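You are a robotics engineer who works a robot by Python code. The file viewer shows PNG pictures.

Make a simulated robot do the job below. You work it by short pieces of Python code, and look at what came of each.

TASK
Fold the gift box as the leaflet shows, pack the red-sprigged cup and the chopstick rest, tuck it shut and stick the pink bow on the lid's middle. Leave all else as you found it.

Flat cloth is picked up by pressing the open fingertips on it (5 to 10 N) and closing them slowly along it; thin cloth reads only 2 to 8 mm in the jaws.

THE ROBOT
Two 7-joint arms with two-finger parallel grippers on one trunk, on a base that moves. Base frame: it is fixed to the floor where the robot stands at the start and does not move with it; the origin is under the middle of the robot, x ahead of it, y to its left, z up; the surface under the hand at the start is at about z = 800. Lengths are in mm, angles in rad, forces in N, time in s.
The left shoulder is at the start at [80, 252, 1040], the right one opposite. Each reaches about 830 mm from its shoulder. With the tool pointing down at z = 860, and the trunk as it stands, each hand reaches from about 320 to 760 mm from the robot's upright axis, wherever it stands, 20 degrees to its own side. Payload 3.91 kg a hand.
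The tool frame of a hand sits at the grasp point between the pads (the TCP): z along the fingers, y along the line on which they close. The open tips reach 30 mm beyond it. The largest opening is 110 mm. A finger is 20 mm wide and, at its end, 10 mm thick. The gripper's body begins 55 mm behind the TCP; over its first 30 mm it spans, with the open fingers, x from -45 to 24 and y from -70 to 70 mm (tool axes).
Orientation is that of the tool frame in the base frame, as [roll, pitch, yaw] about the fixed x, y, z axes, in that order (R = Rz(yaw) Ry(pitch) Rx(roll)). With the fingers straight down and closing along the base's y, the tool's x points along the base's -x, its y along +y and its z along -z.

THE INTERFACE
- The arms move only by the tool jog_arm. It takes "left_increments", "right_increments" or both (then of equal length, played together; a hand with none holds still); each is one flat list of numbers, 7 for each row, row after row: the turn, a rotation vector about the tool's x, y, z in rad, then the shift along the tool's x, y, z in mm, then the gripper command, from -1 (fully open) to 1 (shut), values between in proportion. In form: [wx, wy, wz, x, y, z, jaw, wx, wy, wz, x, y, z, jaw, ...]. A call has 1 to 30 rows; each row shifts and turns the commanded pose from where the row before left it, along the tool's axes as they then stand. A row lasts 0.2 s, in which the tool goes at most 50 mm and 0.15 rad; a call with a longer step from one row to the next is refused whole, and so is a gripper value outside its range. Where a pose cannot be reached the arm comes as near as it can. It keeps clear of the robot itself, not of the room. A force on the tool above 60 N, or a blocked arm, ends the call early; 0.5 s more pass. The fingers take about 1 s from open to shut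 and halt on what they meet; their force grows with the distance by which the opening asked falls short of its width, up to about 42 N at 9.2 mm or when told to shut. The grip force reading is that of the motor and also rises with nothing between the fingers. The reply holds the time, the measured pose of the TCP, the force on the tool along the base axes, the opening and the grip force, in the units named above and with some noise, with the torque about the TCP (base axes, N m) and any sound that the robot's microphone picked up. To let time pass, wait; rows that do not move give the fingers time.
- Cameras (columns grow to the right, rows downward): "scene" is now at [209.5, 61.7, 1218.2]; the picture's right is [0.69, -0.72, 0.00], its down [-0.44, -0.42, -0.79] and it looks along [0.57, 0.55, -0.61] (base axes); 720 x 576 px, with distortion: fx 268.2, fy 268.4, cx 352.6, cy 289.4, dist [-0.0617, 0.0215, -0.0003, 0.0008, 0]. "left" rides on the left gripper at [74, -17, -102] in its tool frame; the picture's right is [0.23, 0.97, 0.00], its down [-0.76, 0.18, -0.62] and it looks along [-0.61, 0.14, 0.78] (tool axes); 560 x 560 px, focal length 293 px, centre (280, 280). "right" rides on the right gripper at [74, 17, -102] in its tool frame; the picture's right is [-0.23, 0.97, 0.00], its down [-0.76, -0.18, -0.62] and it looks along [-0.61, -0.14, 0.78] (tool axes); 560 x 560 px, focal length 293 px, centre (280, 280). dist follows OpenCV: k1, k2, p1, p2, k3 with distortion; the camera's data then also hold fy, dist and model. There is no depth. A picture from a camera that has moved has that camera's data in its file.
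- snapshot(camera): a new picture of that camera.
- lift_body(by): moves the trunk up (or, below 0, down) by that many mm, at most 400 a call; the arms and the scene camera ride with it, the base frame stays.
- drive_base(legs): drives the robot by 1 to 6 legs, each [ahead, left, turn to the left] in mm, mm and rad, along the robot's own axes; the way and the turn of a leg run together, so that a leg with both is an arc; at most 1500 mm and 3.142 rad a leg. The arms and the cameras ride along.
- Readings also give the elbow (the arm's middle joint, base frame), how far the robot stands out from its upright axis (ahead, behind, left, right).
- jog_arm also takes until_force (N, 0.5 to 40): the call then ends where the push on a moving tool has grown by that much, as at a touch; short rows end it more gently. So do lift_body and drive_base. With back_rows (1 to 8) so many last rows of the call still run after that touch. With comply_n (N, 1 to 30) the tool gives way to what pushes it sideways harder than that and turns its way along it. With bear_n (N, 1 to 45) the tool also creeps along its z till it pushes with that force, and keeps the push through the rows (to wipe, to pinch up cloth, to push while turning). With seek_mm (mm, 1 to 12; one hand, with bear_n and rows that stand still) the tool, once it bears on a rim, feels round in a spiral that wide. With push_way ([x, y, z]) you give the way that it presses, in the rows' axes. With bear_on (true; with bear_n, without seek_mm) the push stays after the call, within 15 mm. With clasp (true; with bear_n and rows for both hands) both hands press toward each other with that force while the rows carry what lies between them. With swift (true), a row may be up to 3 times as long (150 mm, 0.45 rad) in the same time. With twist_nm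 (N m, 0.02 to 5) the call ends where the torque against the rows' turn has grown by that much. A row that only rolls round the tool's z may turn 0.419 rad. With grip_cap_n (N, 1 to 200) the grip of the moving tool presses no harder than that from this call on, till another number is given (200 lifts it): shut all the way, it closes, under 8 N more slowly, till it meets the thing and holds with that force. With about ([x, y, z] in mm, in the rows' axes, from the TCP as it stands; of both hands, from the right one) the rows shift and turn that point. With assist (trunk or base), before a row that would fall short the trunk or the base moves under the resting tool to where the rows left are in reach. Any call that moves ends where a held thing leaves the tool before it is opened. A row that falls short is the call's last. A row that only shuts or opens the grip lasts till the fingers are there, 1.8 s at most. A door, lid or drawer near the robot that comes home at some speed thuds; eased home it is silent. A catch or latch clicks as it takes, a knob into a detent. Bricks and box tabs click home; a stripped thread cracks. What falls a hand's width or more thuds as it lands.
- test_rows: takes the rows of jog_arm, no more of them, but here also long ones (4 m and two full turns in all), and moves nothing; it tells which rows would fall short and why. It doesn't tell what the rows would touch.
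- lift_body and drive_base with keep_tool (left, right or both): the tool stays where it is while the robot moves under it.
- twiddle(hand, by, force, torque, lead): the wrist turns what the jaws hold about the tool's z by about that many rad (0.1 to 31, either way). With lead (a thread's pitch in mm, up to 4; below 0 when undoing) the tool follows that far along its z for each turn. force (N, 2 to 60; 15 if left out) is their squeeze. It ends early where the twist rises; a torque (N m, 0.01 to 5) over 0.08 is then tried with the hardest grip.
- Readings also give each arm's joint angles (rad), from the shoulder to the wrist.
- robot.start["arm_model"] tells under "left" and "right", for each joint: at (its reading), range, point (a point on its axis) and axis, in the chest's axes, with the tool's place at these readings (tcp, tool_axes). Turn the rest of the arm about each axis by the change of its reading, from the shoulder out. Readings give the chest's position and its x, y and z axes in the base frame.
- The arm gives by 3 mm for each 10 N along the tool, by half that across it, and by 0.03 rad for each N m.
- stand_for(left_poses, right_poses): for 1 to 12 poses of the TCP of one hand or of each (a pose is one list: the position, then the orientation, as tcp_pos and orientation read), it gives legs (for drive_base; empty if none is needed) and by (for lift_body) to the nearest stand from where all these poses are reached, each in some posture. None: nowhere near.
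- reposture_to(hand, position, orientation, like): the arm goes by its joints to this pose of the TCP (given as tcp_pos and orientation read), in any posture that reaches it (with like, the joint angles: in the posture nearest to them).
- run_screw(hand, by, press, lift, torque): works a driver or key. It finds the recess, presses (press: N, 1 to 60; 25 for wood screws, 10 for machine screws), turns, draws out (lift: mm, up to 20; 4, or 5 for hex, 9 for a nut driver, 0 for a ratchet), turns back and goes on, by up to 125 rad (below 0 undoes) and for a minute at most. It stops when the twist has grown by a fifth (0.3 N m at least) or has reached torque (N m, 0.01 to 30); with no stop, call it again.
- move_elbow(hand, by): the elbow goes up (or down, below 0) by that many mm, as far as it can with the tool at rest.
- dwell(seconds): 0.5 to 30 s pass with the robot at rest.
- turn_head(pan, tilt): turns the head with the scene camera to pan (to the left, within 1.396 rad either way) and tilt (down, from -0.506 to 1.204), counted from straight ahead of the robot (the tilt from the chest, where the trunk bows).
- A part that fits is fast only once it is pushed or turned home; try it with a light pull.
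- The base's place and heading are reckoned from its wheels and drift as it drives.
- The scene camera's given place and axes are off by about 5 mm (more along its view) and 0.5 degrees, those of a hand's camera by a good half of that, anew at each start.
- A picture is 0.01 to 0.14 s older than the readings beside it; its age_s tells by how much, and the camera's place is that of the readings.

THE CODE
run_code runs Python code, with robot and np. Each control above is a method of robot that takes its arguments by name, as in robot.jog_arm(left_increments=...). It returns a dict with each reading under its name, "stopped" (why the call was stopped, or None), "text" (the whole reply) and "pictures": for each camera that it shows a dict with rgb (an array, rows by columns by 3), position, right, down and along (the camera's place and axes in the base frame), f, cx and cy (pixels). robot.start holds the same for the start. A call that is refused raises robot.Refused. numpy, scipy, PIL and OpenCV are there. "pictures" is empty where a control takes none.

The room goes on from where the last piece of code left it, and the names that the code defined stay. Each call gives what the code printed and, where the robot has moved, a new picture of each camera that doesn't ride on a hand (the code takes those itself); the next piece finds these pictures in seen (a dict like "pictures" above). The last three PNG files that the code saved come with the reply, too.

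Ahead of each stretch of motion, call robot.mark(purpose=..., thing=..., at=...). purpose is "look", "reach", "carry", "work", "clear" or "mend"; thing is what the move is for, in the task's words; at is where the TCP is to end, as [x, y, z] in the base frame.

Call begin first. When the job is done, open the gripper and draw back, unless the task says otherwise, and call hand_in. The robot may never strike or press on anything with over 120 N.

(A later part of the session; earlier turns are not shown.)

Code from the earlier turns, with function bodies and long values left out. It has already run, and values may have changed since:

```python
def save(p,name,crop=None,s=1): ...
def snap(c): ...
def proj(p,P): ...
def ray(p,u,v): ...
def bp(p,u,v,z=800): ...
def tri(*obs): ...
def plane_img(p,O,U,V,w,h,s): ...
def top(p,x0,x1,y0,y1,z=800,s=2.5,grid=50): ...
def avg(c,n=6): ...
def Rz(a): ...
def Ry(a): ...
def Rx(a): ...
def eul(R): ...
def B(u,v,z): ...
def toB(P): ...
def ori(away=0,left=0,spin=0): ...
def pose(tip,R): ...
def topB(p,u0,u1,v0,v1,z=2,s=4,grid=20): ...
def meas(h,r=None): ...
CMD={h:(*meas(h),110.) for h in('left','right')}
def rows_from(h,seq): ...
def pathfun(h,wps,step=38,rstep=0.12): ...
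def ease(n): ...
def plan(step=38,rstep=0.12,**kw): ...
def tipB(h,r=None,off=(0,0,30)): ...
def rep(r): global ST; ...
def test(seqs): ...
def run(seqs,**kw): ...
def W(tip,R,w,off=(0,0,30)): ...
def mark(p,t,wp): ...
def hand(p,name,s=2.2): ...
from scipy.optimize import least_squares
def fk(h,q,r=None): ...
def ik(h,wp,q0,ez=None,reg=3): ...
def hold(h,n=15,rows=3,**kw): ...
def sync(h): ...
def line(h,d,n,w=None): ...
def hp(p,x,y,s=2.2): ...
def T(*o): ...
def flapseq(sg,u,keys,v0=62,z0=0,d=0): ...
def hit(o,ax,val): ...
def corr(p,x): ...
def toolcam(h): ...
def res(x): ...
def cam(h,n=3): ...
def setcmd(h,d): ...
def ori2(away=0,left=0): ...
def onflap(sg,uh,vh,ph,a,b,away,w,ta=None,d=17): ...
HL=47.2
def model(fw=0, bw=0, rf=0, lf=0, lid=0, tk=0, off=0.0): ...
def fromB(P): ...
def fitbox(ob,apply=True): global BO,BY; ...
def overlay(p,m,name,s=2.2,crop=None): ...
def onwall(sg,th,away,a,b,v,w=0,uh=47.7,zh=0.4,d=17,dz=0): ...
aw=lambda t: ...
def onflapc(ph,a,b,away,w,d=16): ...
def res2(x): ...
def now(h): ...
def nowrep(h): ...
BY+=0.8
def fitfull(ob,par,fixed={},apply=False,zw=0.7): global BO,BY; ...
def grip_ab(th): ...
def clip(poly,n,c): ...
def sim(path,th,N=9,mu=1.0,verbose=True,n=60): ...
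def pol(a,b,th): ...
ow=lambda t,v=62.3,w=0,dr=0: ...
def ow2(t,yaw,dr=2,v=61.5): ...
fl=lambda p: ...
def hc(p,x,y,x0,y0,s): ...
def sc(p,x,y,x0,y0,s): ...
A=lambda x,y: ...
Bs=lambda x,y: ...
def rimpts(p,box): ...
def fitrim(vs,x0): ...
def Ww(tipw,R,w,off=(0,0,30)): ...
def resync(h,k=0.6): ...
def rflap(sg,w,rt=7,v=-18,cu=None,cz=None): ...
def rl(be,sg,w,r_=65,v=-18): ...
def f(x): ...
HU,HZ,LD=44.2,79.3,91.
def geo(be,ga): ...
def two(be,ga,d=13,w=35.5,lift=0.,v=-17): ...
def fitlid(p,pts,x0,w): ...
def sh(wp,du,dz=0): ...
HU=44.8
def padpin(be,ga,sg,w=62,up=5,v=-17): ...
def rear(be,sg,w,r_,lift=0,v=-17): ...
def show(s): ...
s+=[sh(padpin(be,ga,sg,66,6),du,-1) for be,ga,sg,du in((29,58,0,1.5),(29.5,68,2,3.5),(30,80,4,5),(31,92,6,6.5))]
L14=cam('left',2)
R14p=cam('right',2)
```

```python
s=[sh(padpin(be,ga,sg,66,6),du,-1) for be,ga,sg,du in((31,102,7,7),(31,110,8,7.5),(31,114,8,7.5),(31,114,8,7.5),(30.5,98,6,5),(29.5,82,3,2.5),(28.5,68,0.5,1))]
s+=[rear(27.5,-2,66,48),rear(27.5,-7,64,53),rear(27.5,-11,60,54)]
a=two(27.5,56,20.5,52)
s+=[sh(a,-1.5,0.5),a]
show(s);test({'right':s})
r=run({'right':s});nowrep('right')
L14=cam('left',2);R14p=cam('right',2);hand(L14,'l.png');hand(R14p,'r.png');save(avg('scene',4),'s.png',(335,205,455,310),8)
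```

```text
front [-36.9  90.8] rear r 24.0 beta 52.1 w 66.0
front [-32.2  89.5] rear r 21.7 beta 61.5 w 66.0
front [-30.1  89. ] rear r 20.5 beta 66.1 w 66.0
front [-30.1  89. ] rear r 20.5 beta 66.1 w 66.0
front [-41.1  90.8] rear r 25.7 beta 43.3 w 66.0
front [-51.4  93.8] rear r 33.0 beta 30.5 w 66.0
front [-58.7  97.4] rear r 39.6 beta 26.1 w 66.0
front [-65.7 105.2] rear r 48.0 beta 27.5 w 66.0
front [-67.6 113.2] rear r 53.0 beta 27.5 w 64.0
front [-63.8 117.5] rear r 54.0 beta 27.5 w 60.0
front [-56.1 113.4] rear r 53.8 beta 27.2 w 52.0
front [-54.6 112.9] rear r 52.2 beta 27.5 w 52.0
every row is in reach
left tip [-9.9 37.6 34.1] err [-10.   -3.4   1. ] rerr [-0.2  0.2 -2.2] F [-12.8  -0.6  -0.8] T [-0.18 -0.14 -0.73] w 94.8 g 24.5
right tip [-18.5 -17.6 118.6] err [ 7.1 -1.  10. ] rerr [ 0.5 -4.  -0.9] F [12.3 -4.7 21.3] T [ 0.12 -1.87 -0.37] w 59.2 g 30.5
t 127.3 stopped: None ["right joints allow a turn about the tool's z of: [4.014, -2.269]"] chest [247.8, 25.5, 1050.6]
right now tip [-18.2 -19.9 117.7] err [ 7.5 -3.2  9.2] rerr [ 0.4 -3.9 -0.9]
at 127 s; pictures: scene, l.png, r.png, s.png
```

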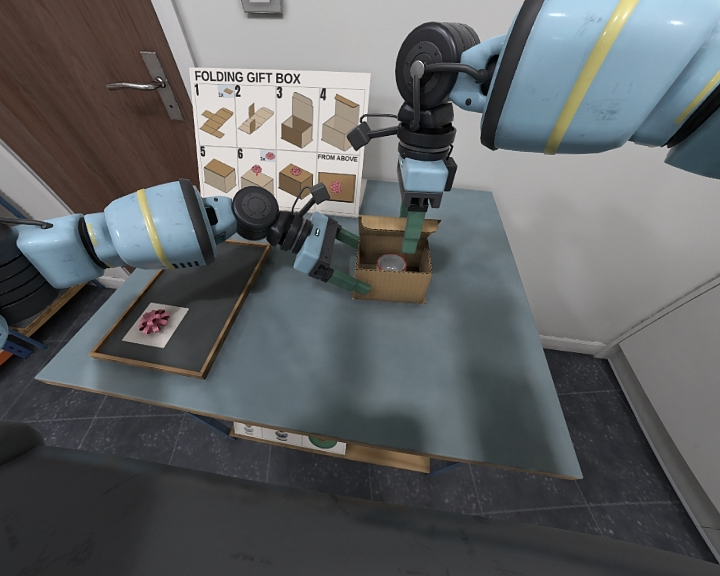

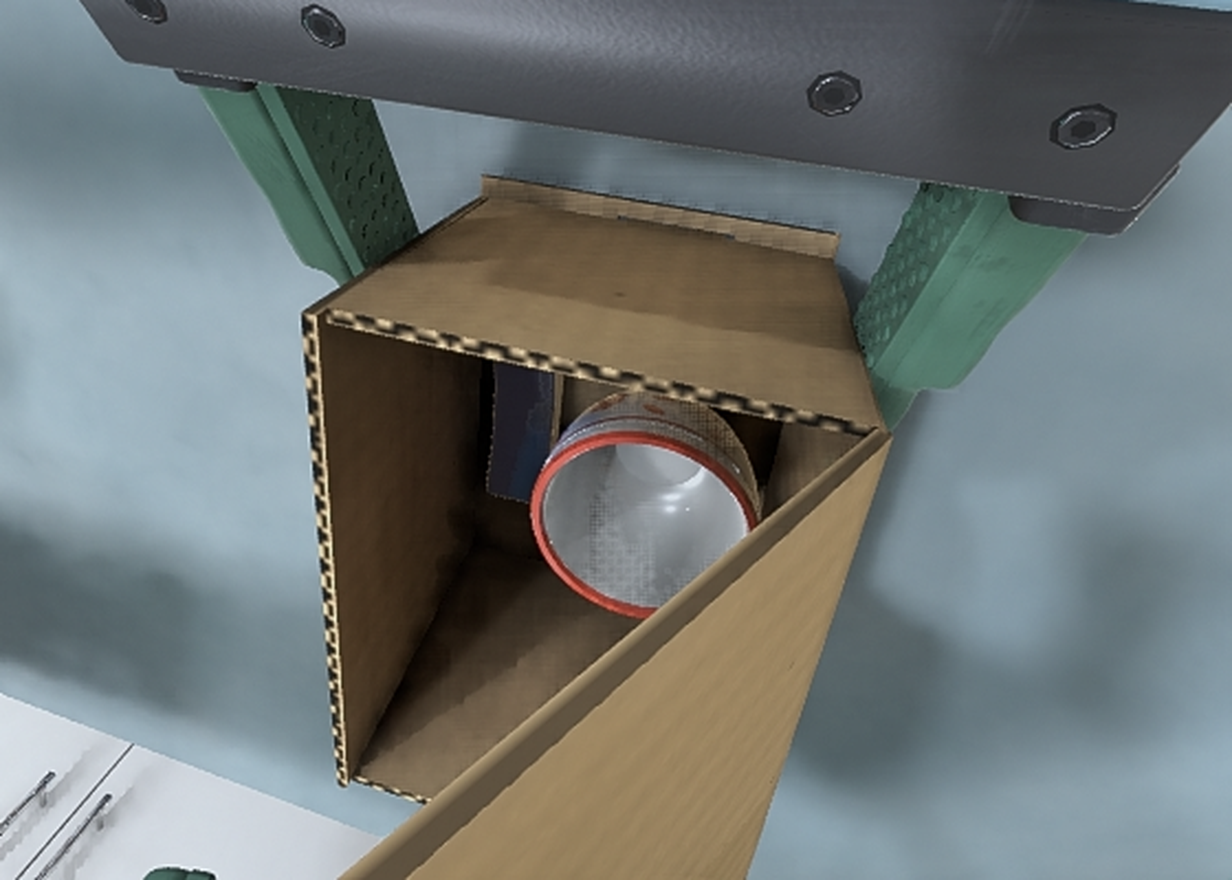

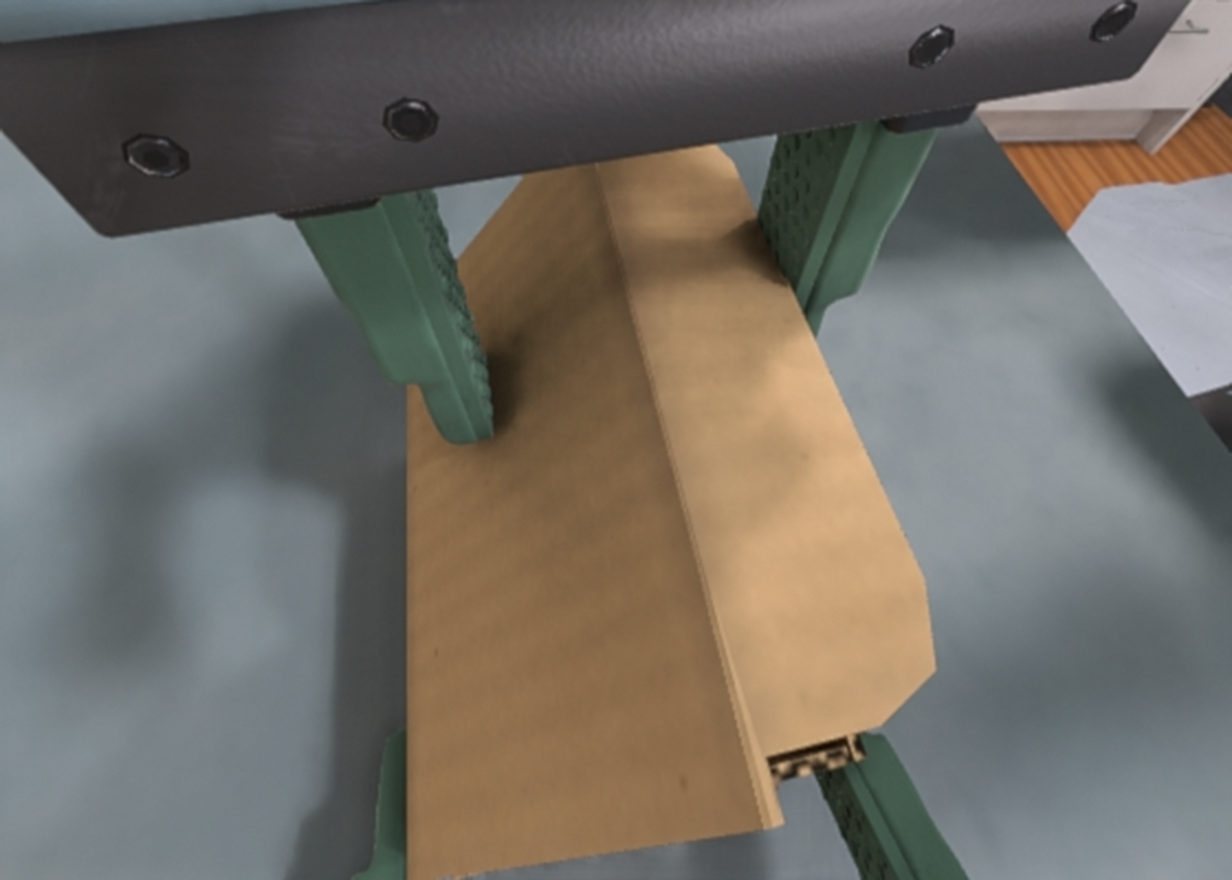

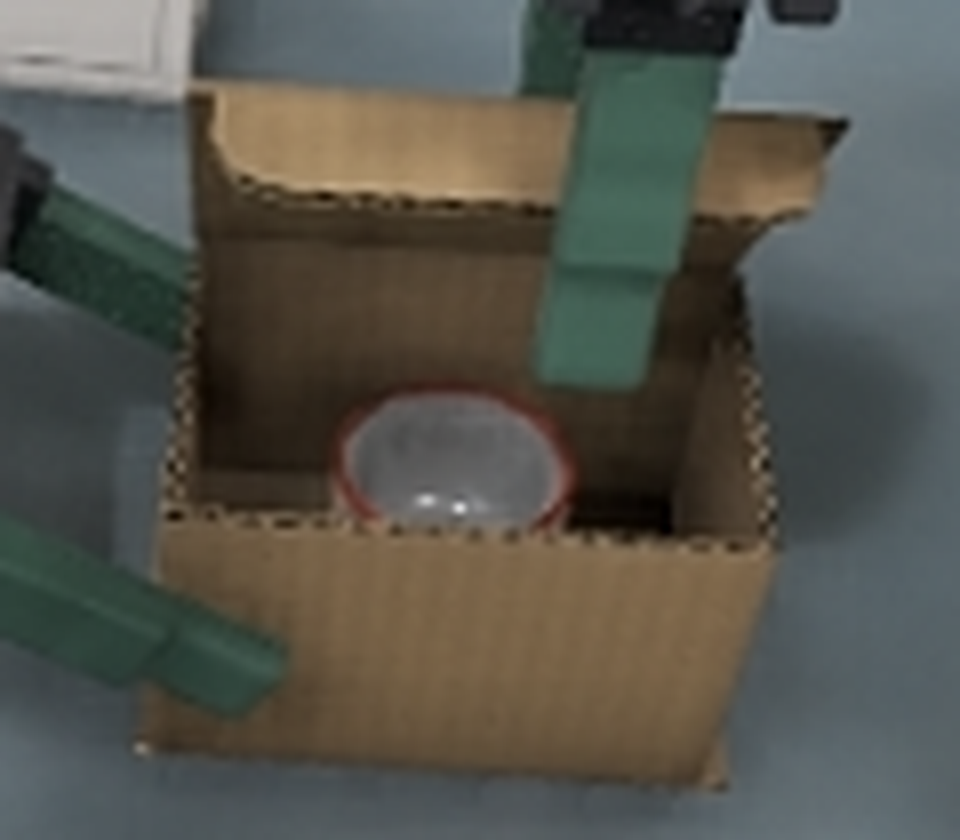

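```python
P,R,_=CMD['right']
s=[(P+Rz(BY)@[5,0,6],R,76.),(P+Rz(BY)@[2,0,7],R,90.),(P+Rz(BY)@[-5,0,7],R,90.),rear(33,-11,86,48),rear(29,-11,76,53),rear(27.5,-11,70,54)]
show(s)
mark("mend","gift box",s[-1])
r=run({'right':s});nowrep('right');nowrep('left')
L14=cam('left',2);R14p=cam('right',2);hand(L14,'l.png');hand(R14p,'r.png');save(avg('scene',4),'s.png',(335,205,455,310),8)
```

```text
front [-61.6 120.7] rear r 41.2 beta 43.9 w 76.0
front [-71.6 122.7] rear r 38.4 beta 48.0 w 90.0
front [-78.6 122.7] rear r 43.3 beta 41.1 w 90.0
front [-81.9 123.7] rear r 48.0 beta 33.0 w 86.0
front [-78.1 121.3] rear r 53.0 beta 29.0 w 76.0
front [-73.7 119.4] rear r 54.0 beta 27.5 w 70.0
left tip [-2.  38.8 34.5] err [-3.  -2.2  1.4] rerr [-0.2  0.2 -0.4] F [-1.2  0.7  0.2] T [-0.11 -0.   -0.16] w 94.8 g 24.0
right tip [-38.1 -16.7 110.6] err [-0.   0.1 -1.9] rerr [ 0.2  0.1 -0.2] F [ 0.2 -0.7  2.5] T [ 0.04 -0.09 -0.04] w 69.9 g 0.2
t 128.7 stopped: None ["right joints allow a turn about the tool's z of: [4.014, -2.443]"] chest [249.1, 26.2, 1050.5]
right now tip [-36.5 -15.7 111.6] err [ 1.6  1.2 -0.9] rerr [ 0.3 -0.1 -0.2]
left now tip [ 0.6 41.9 33.2] err [-0.4  0.9  0.1] rerr [-0.2  0.2 -0.3]
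at 129 s; pictures: scene, l.png, r.png, s.png
```

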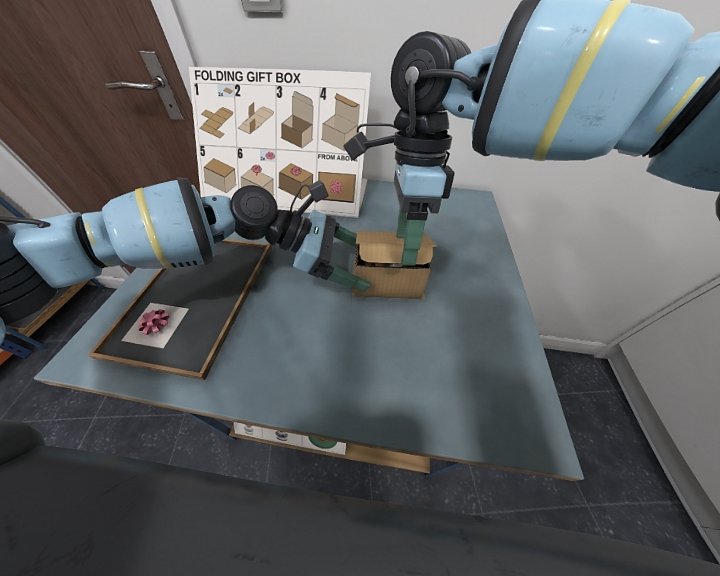

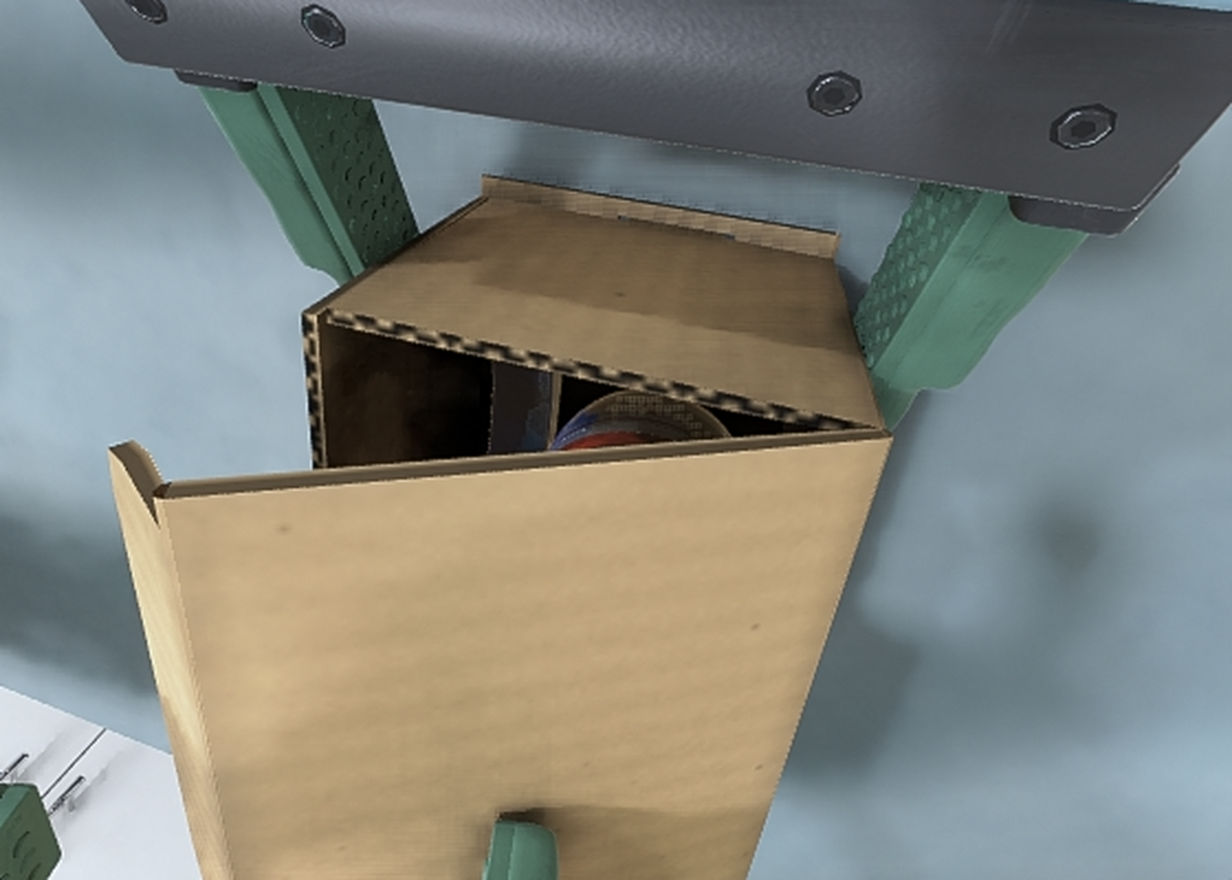

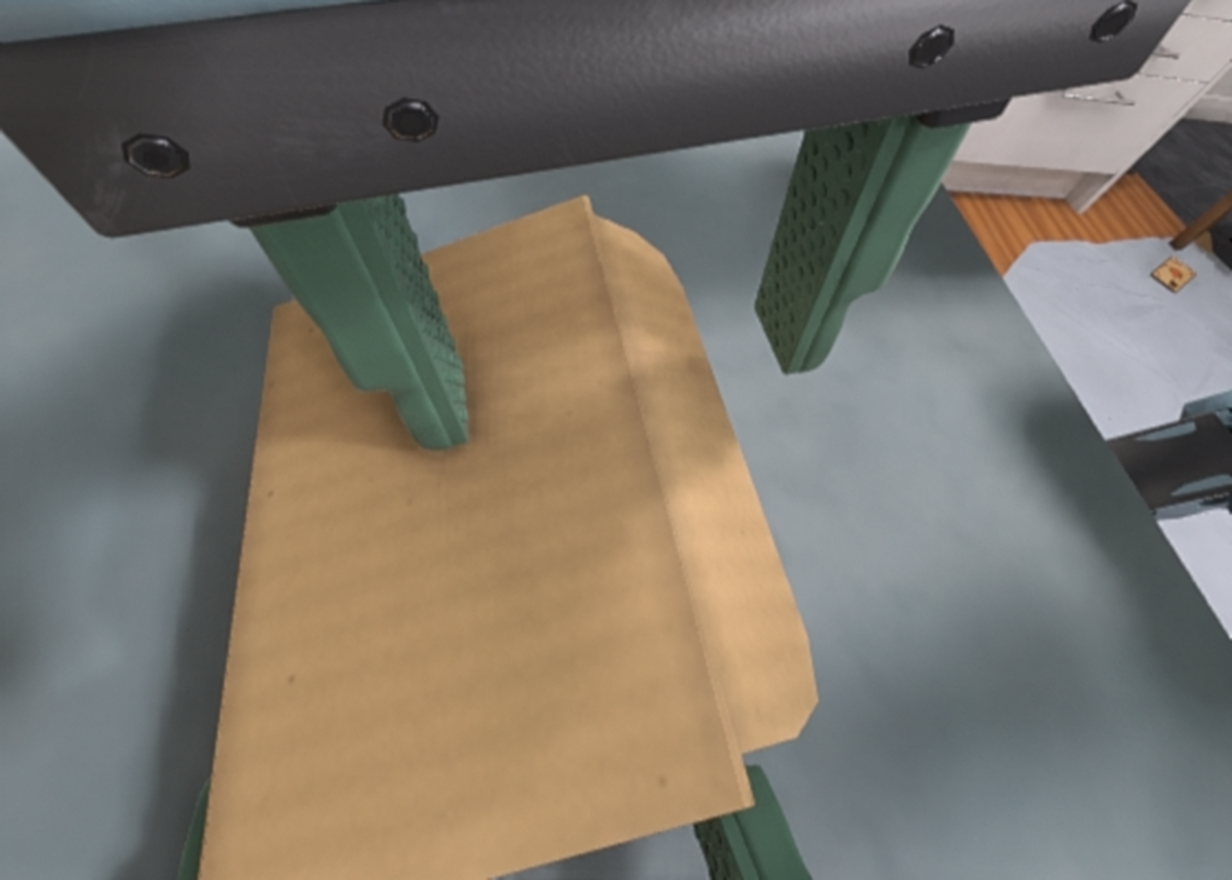

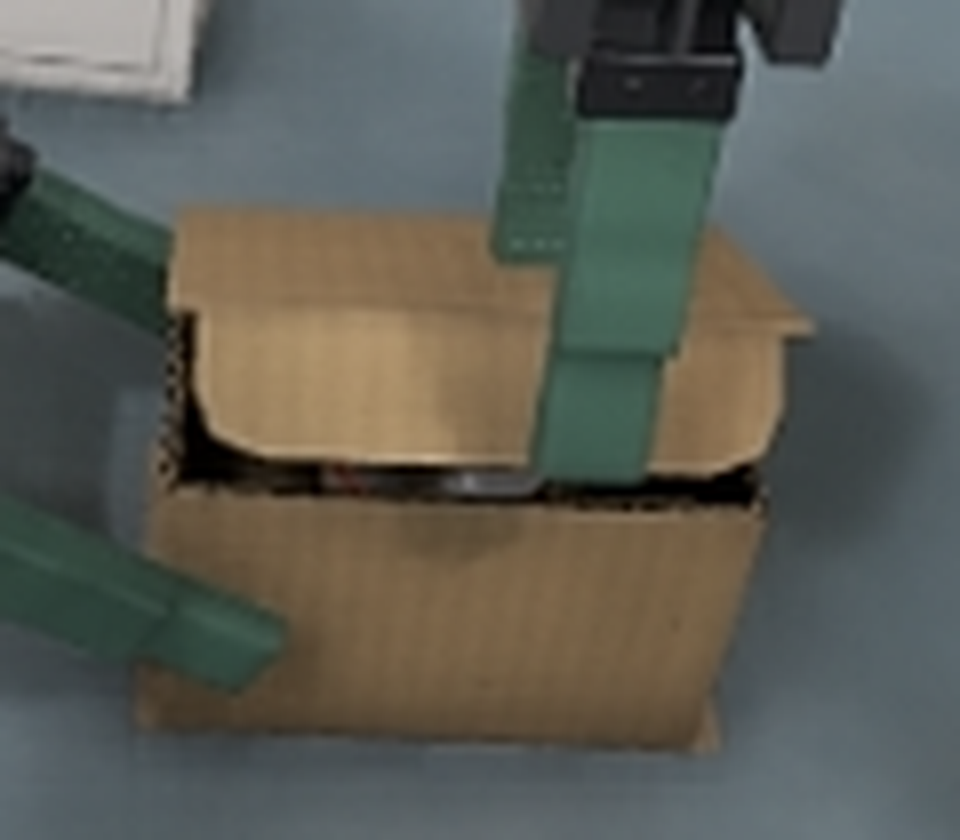

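```python
x=fitlid(R14p,dict(cl=(753,805),cr=(588,195),hr=(273,306),tl=(808,635),rl=(742,753),rr=(594,213)),[27,58],69.9)
```

```text
du dv dz be ga yaw [-0.978 -0.804 -0.194 26.609 58.509 -0.696] [ 0.2  0.1  0.4  0.3  0.2 -0.2 -0.6 -1.7 -0.   1.2 -0.2  0.1 -0.1]
front d 31.93109038194248 off 18.25049338122475 rear r 53.3739735810597 off 1.9056803833757905 flap tip [-60.88    0.    105.077]
at 129 s; pictures: none, as the robot has not moved
```

```python
resync('right',0.8);HU,HZ=46.,79.1
dd,ww=19,46
a=two(26.5,57,dd,ww)
s=[rear(26.5,-9,60,55),rear(26.5,-7,51,56),sh(a,-1.5,1),a]
s+=[sh(two(be,ga,dd,ww,lift=li),du) for be,ga,li,du in((26.3,63,0,.5),(26,69,0.2,1.2),(25.7,76,.6,2.2),(25.4,83,1,3.5),(25,90,1.2,4.8),(24.5,96,1.4,6))]
show(s)
mark("work","gift box",two(12,108,dd,ww))
r=run({'right':s});nowrep('right');nowrep('left')
L14=cam('left',2);R14p=cam('right',2);hand(L14,'l.png');hand(R14p,'r.png');save(avg('scene',4),'s.png',(335,205,455,310),8)
```

```text
front [-64.3 114.8] rear r 55.0 beta 26.5 w 60.0
front [-56.5 111.9] rear r 56.0 beta 26.5 w 51.0
front [-54.1 112.4] rear r 59.0 beta 26.7 w 46.0
front [-52.6 111.4] rear r 57.2 beta 26.5 w 46.0
front [-51.2 109.3] rear r 55.5 beta 26.5 w 46.0
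front [-49.5 107.1] rear r 53.6 beta 26.8 w 46.0
front [-47.1 104.9] rear r 51.2 beta 27.4 w 46.0
front [-44.2 102.9] rear r 48.3 beta 28.4 w 46.0
front [-41.1 101. ] rear r 45.1 beta 29.1 w 46.0
front [-38.3  99.3] rear r 42.2 beta 29.8 w 46.0
left tip [ 0.5 40.  34.7] err [-0.8 -1.   1.6] rerr [-0.2  0.3  0.5] F [ 4.5 -0.6  0.1] T [0.01 0.12 0.31] w 94.8 g 24.3
right tip [-16.8 -16.9  97.7] err [-2.3  0.2 -2.6] rerr [-0.1  0.7 -0.1] F [-4.   0.3  1.7] T [-0.04  0.21  0.01] w 46.2 g 2.8
t 131.2 stopped: None ["right joints allow a turn about the tool's z of: [3.84, -2.443]"] chest [249.0, 26.1, 1050.9]
right now tip [-15.3 -16.5  99. ] err [-0.9  0.4 -1.3] rerr [ 0.1  0.7 -0. ]
left now tip [ 1.4 41.1 34.3] err [0.1 0.2 1.2] rerr [-0.2  0.4  0.4]
at 131 s; pictures: scene, l.png, r.png, s.png
```

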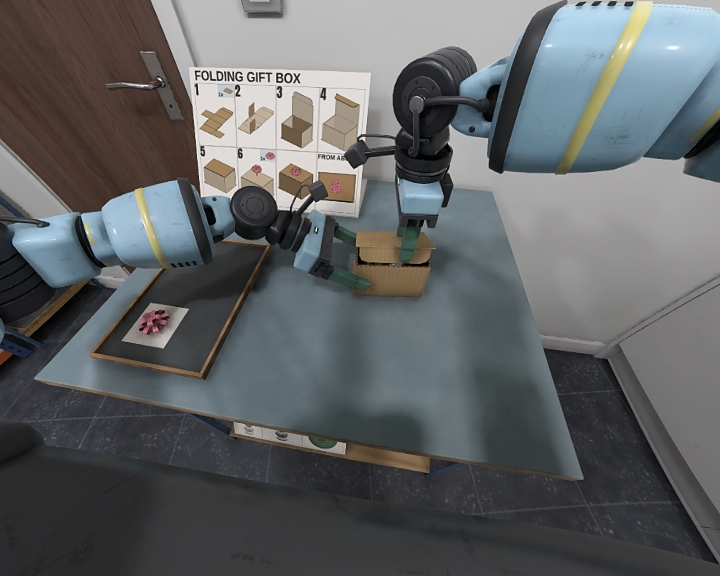

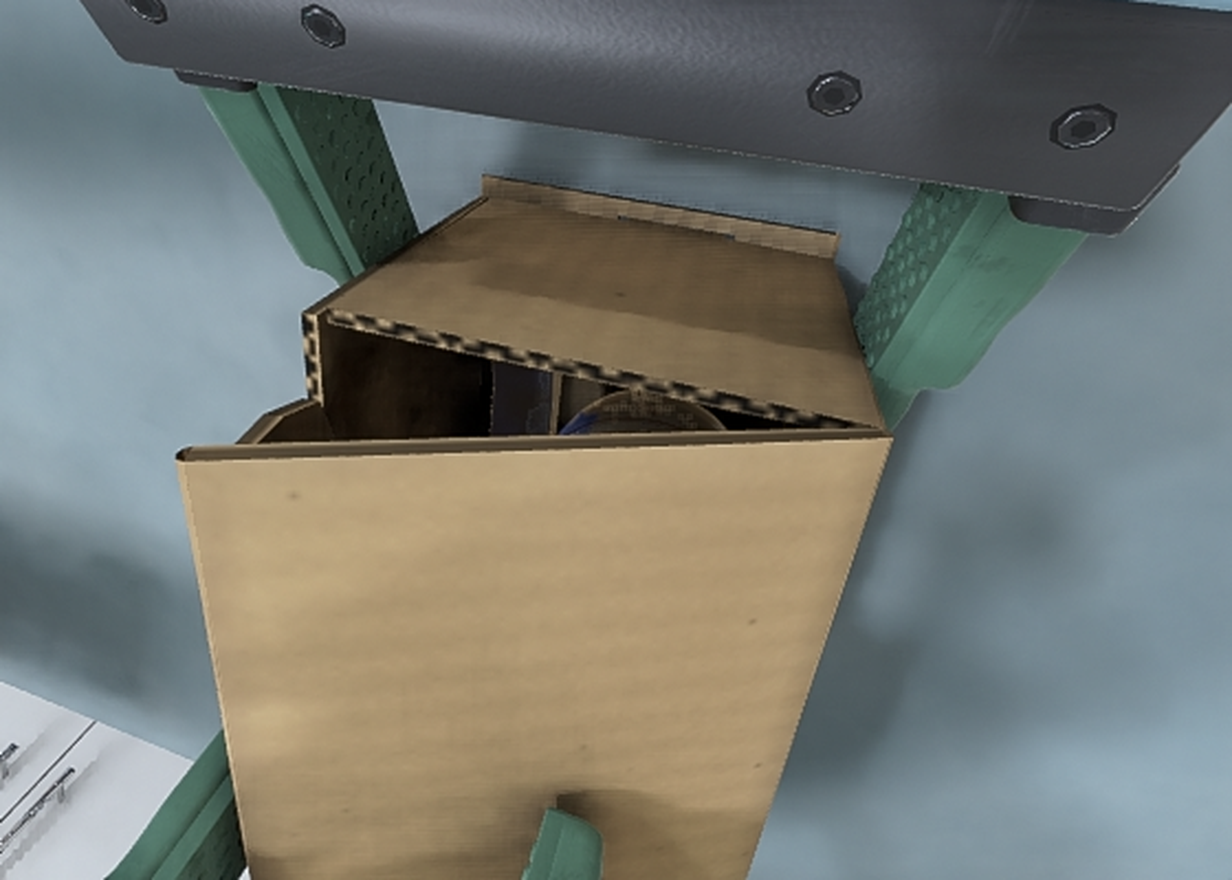

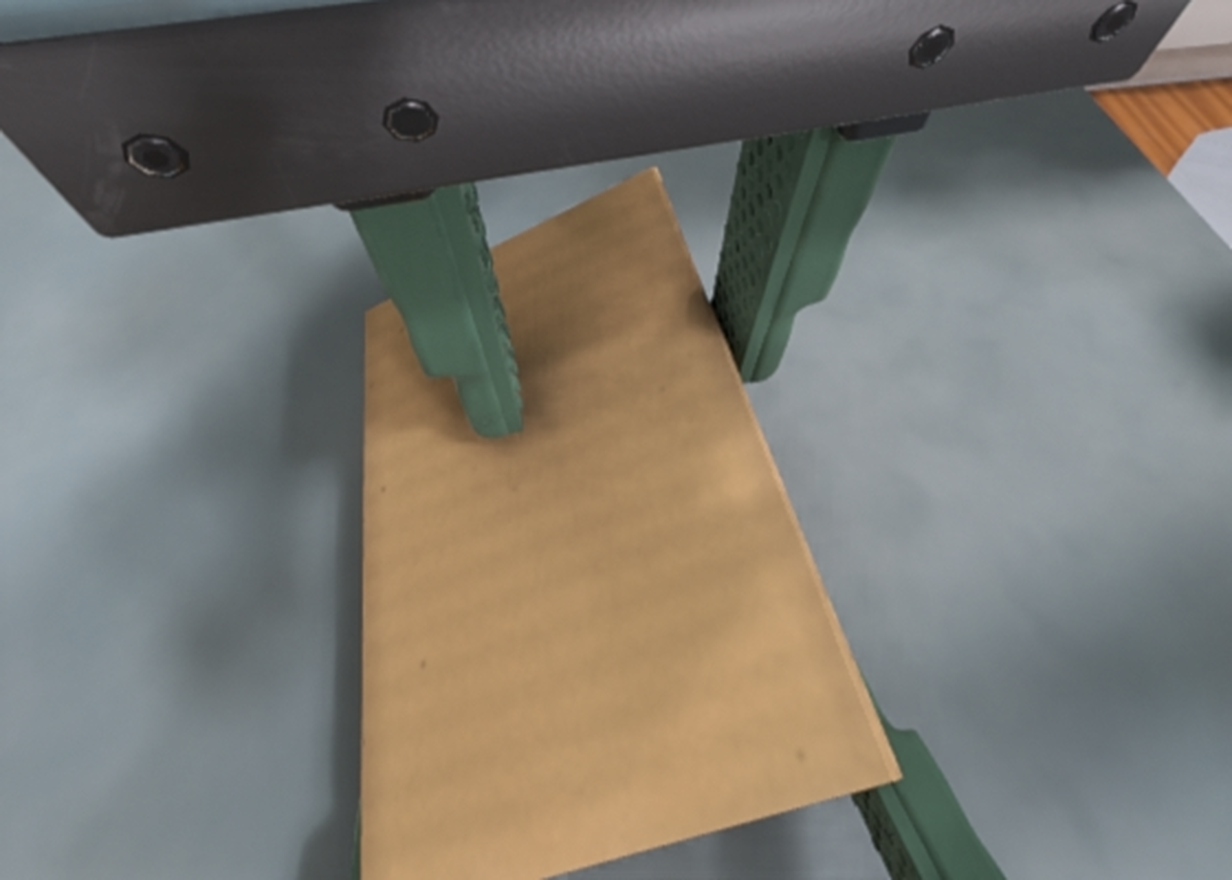

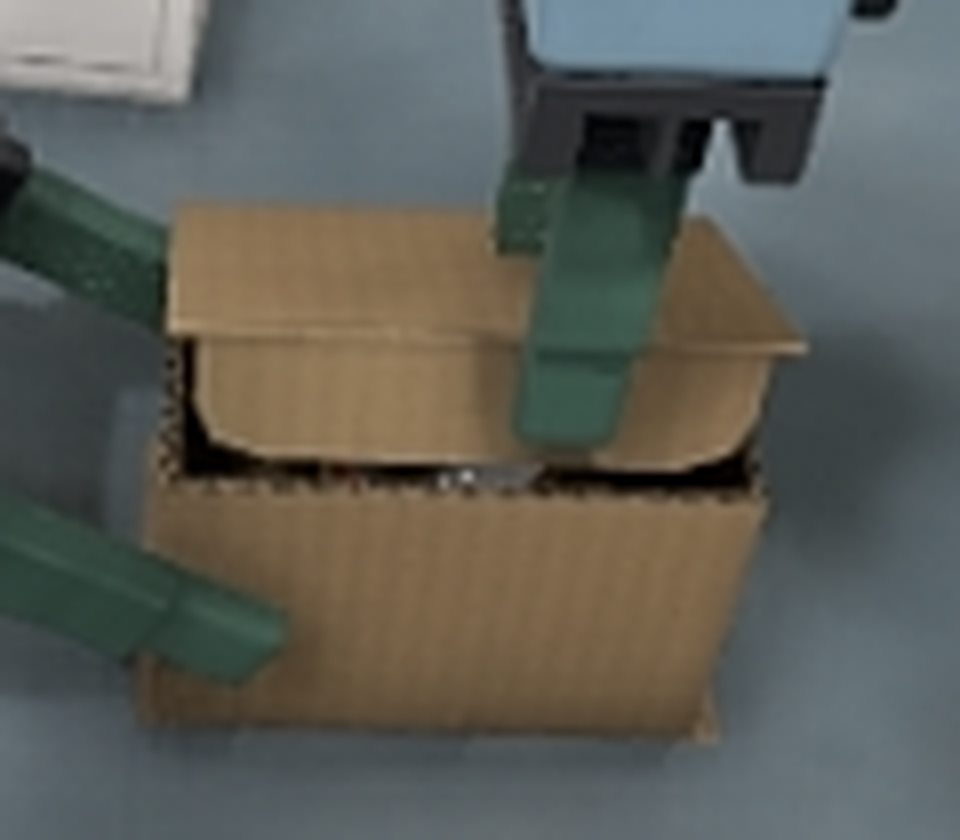

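```python
print('crease',hit(hp(L14,186,455),1,63.3),'tip',hit(hp(L14,316,402),1,53),'wall',hit(hp(L14,311,316),1,63.3))
s=[sh(two(be,ga,dd,ww,lift=li),du) for be,ga,li,du in((24,101,1,7),(22.5,104,.8,7.5),(20.5,105,.6,7.6),(18.5,105,.5,7.6),(16.8,104,.5,7.4),(15.5,103,.5,7.2))]
show(s)
r=run({'right':s});nowrep('right');nowrep('left')
L14=cam('left',2);R14p=cam('right',2);hand(L14,'l.png');hand(R14p,'r.png');save(avg('scene',4),'s.png',(335,205,455,310),8)
```

```text
crease [-36.537  63.3   113.397] tip [-38.782  53.     87.106] wall [-44.677  63.3    78.969]
front [-35.9  97.9] rear r 39.4 beta 29.6 w 46.0
front [-34.9  95.4] rear r 37.7 beta 28.1 w 46.0
front [-35.   92.2] rear r 37.0 beta 25.6 w 46.0
front [-35.4  89.1] rear r 36.9 beta 23.0 w 46.0
front [-36.1  86.5] rear r 37.3 beta 20.9 w 46.0
front [-36.8  84.5] rear r 37.8 beta 19.2 w 46.0
left tip [ 0.9 40.1 34.9] err [-0.6 -0.8  1.8] rerr [-0.2  0.2  0.8] F [ 4.8 -0.1  0. ] T [0.03 0.03 0.47] w 94.8 g 23.8
right tip [-16.3 -17.4  87.3] err [-2.9 -0.5 -1.4] rerr [0.1 0.6 0.4] F [-4.   0.6  1.5] T [0.03 0.17 0.02] w 46.2 g 2.2
t 132.8 stopped: None ["right joints allow a turn about the tool's z of: [3.84, -2.443]"] chest [249.0, 26.2, 1050.9]
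right now tip [-15.8 -17.5  87.6] err [-2.4 -0.6 -1. ] rerr [0.2 0.8 0.4]
left now tip [ 1.7 41.6 34. ] err [0.2 0.7 1. ] rerr [-0.1  0.3  0.9]
at 133 s; pictures: scene, l.png, r.png, s.png
```

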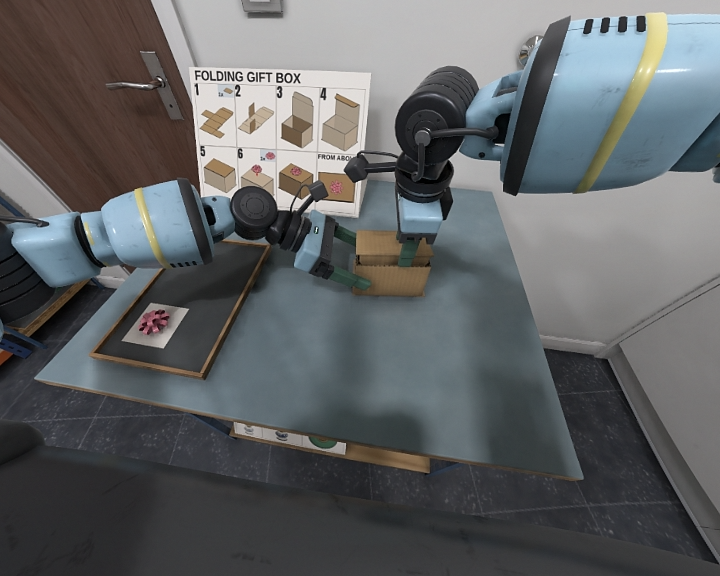

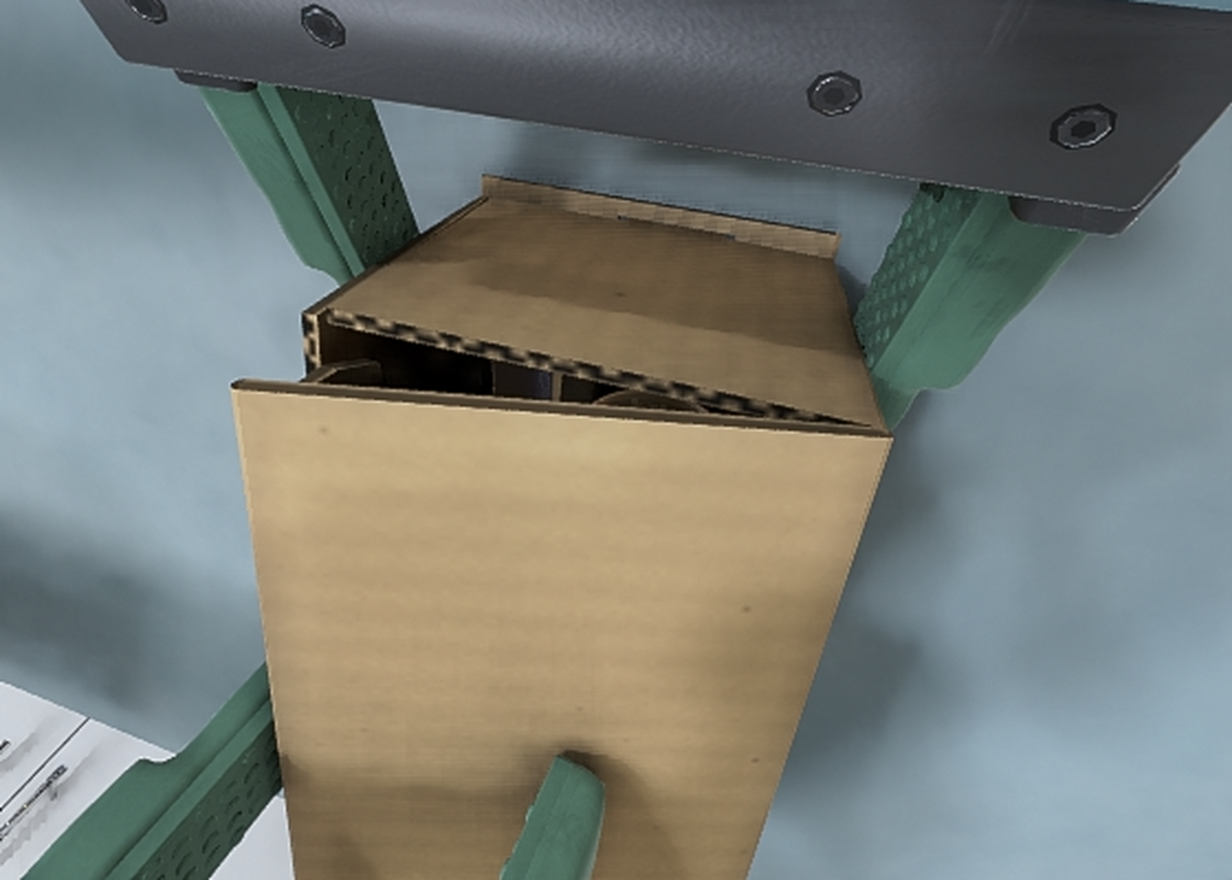

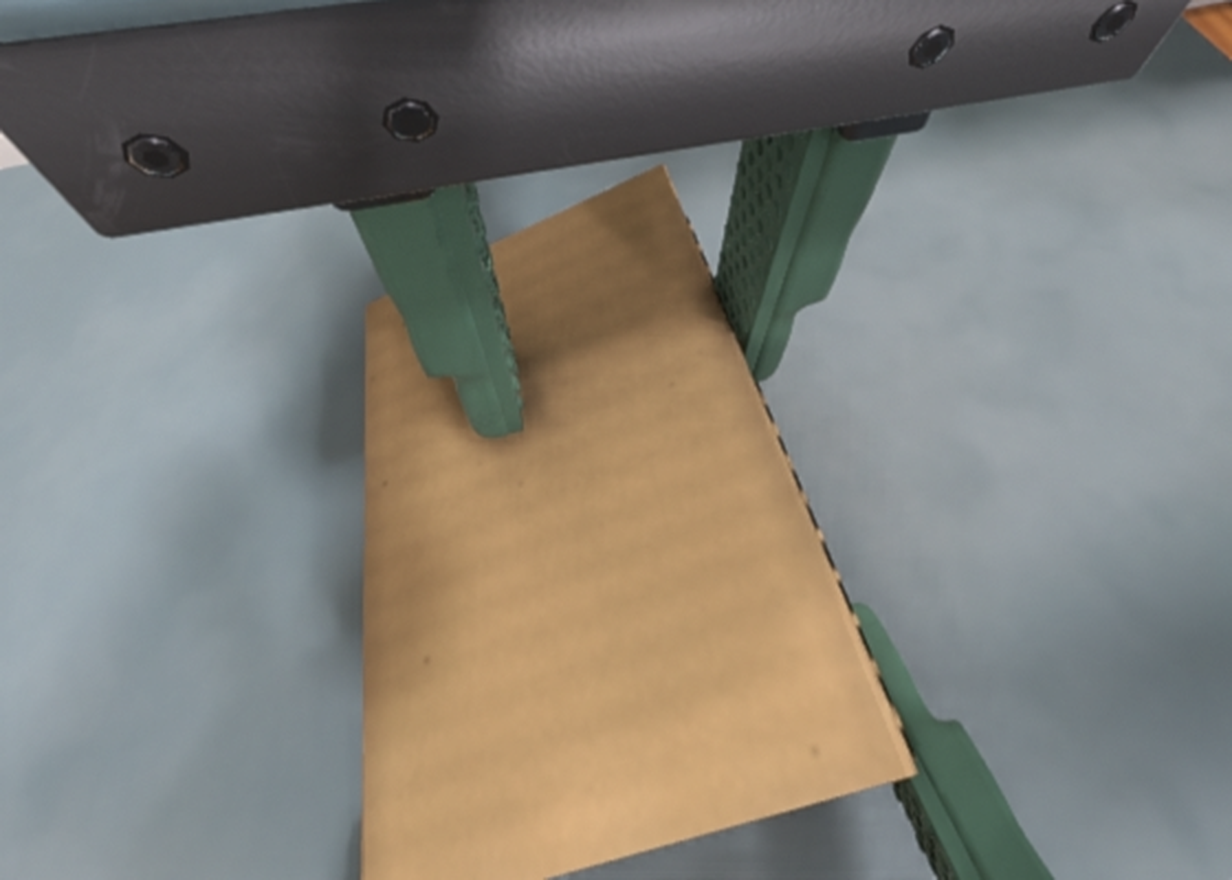

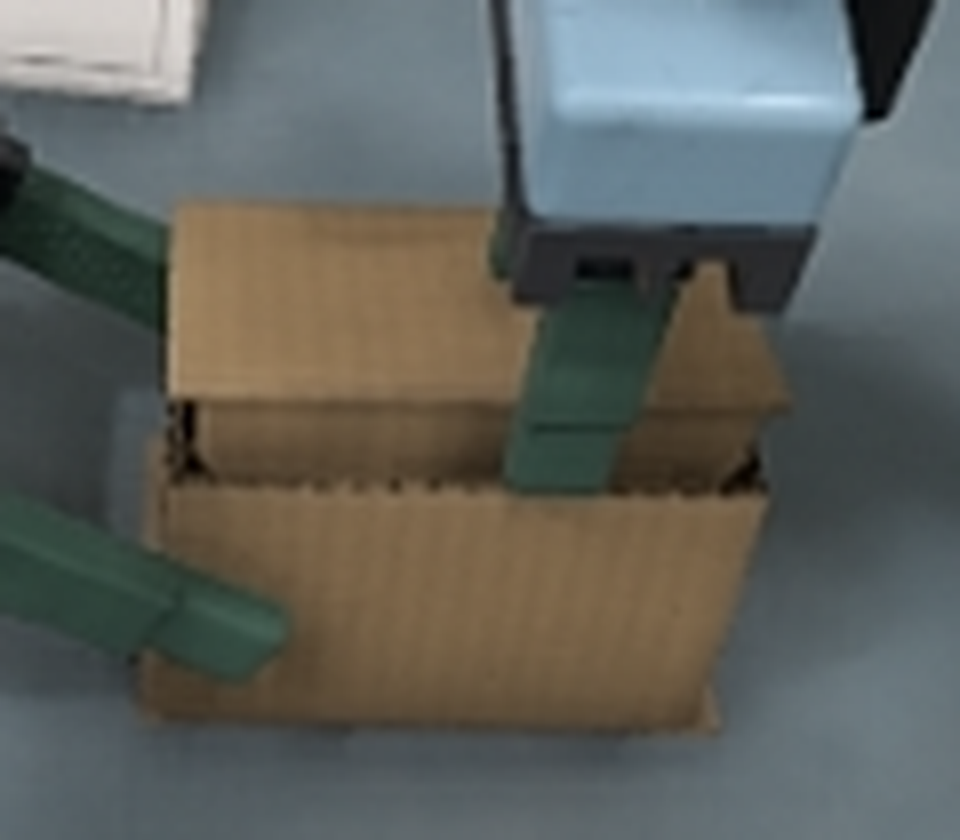

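```python
fr=lambda u,z,sg:W((u,-17,z),ori(-sg,0,-90),46,(0,-24.2,30))
s=[fr(-37.3,84.3,7),fr(-38,84.3,4.5),fr(-43,84.5,4.5),fr(-51,85,5),fr(-62,86,5),rear(7,3,46,68,v=-14),rear(4.5,1,46,72,v=-12),rear(3,0,46,72,v=-12)]
show(s)
mark("work","gift box",rear(0,0,46,72,v=-12))
r=run({'right':s});nowrep('right')
L14=cam('left',1);hand(L14,'l.png',1.6);save(avg('scene',4),'s.png',(335,205,455,310),8)
```

```text
front [-37.3  84.3] rear r 37.0 beta 15.1 w 46.0
front [-38.   84.3] rear r 36.9 beta 11.8 w 46.0
front [-43.   84.5] rear r 41.8 beta 10.7 w 46.0
front [-51.  85.] rear r 49.8 beta 10.0 w 46.0
front [-62.  86.] rear r 60.8 beta 9.1 w 46.0
front [-69.6  86.3] rear r 68.0 beta 7.0 w 46.0
front [-74.1  85.4] rear r 72.0 beta 4.5 w 46.0
front [-74.2  84.4] rear r 72.0 beta 3.0 w 46.0
left tip [-4.4 39.  35.1] err [-5.1 -1.9  2. ] rerr [-0.2  0.  -1. ] F [-3.2  0.3  1. ] T [-0.05 -0.22 -0.37] w 94.8 g 23.6
right tip [-49.6 -14.3  87. ] err [-0.  -2.2  2.6] rerr [-0.2 -0.8 -0.4] F [ 5.2 -3.4  8.5] T [-0.08 -0.41 -0.07] w 46.2 g 2.7
t 134.8 stopped: None ["right joints allow a turn about the tool's z of: [3.84, -2.443]"] chest [247.9, 25.1, 1050.3]
right now tip [-48.4 -15.   88.4] err [ 1.2 -2.9  4. ] rerr [-0.2 -0.8 -0.4]
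at 135 s; pictures: scene, l.png, s.png
```

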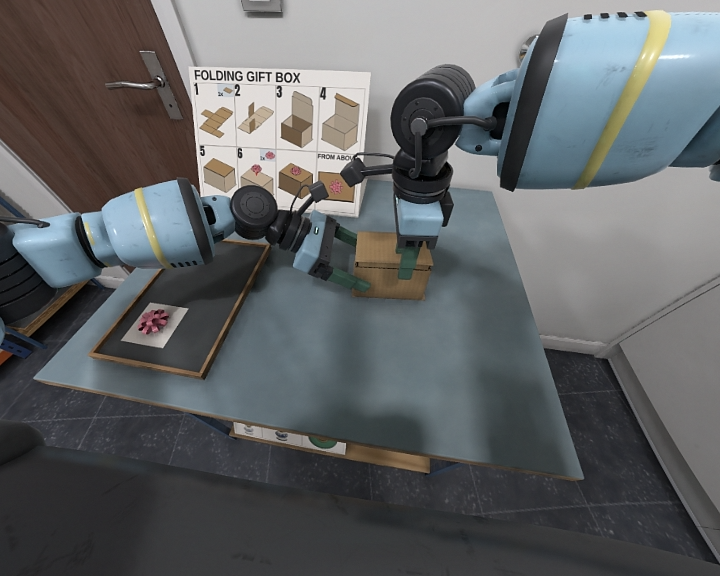

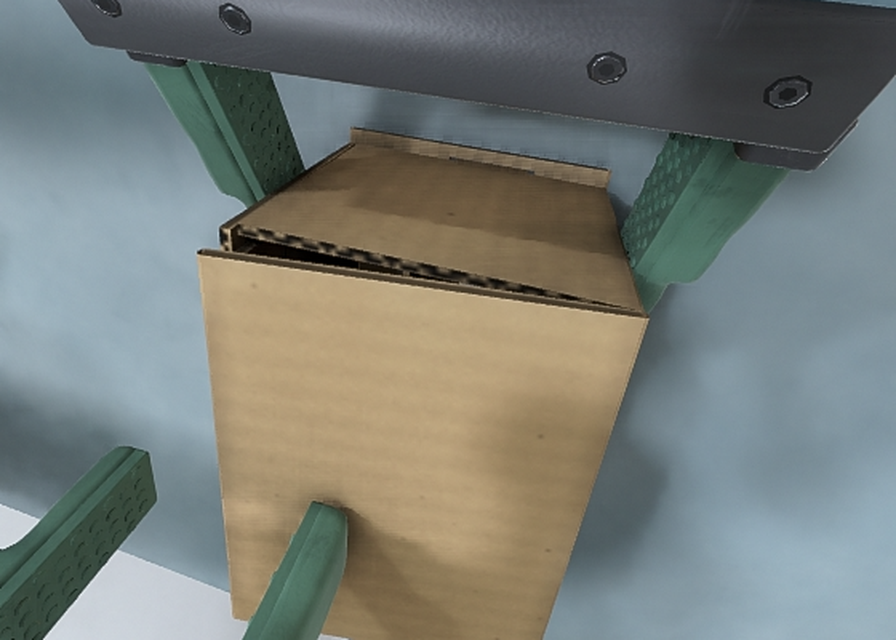

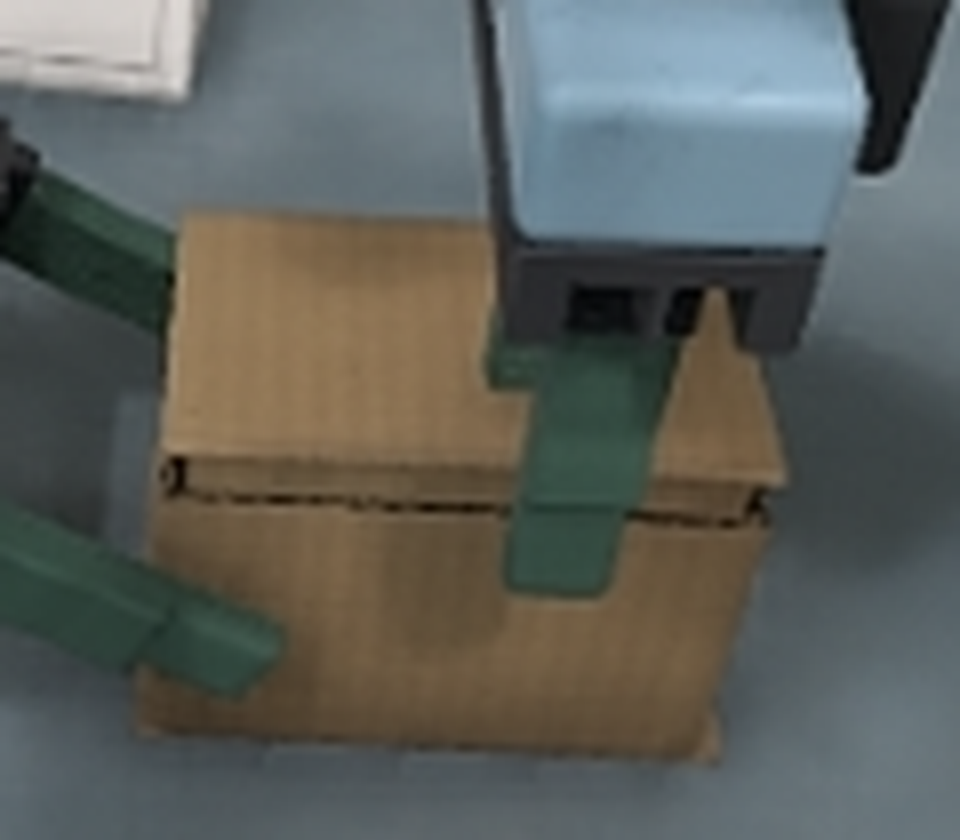

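```python
r=run({'right':line('right',(4,-2,-11),6)});nowrep('right')
L14=cam('left',2);hand(L14,'l.png');save(avg('scene',4),'s.png',(335,205,455,310),8)
```

```text
left tip [-4.  39.3 34.9] err [-4.8 -1.7  1.9] rerr [-0.1  0.1 -0.8] F [-3.3  1.   0.4] T [-0.09 -0.1  -0.55] w 94.5 g 25.9
right tip [-47.7 -14.8  80.1] err [-2.1 -0.8  6.7] rerr [-0.1 -1.  -0.2] F [-0.9 -2.5 17.5] T [-0.03 -0.45 -0.05] w 45.5 g 0.0
t 136.5 stopped: None ["right joints allow a turn about the tool's z of: [3.84, -2.443]"] chest [248.7, 26.1, 1050.1]
right now tip [-47.  -14.9  79.2] err [-1.5 -0.9  5.8] rerr [-0.1 -0.9 -0.2]
at 136 s; pictures: scene, l.png, s.png
```

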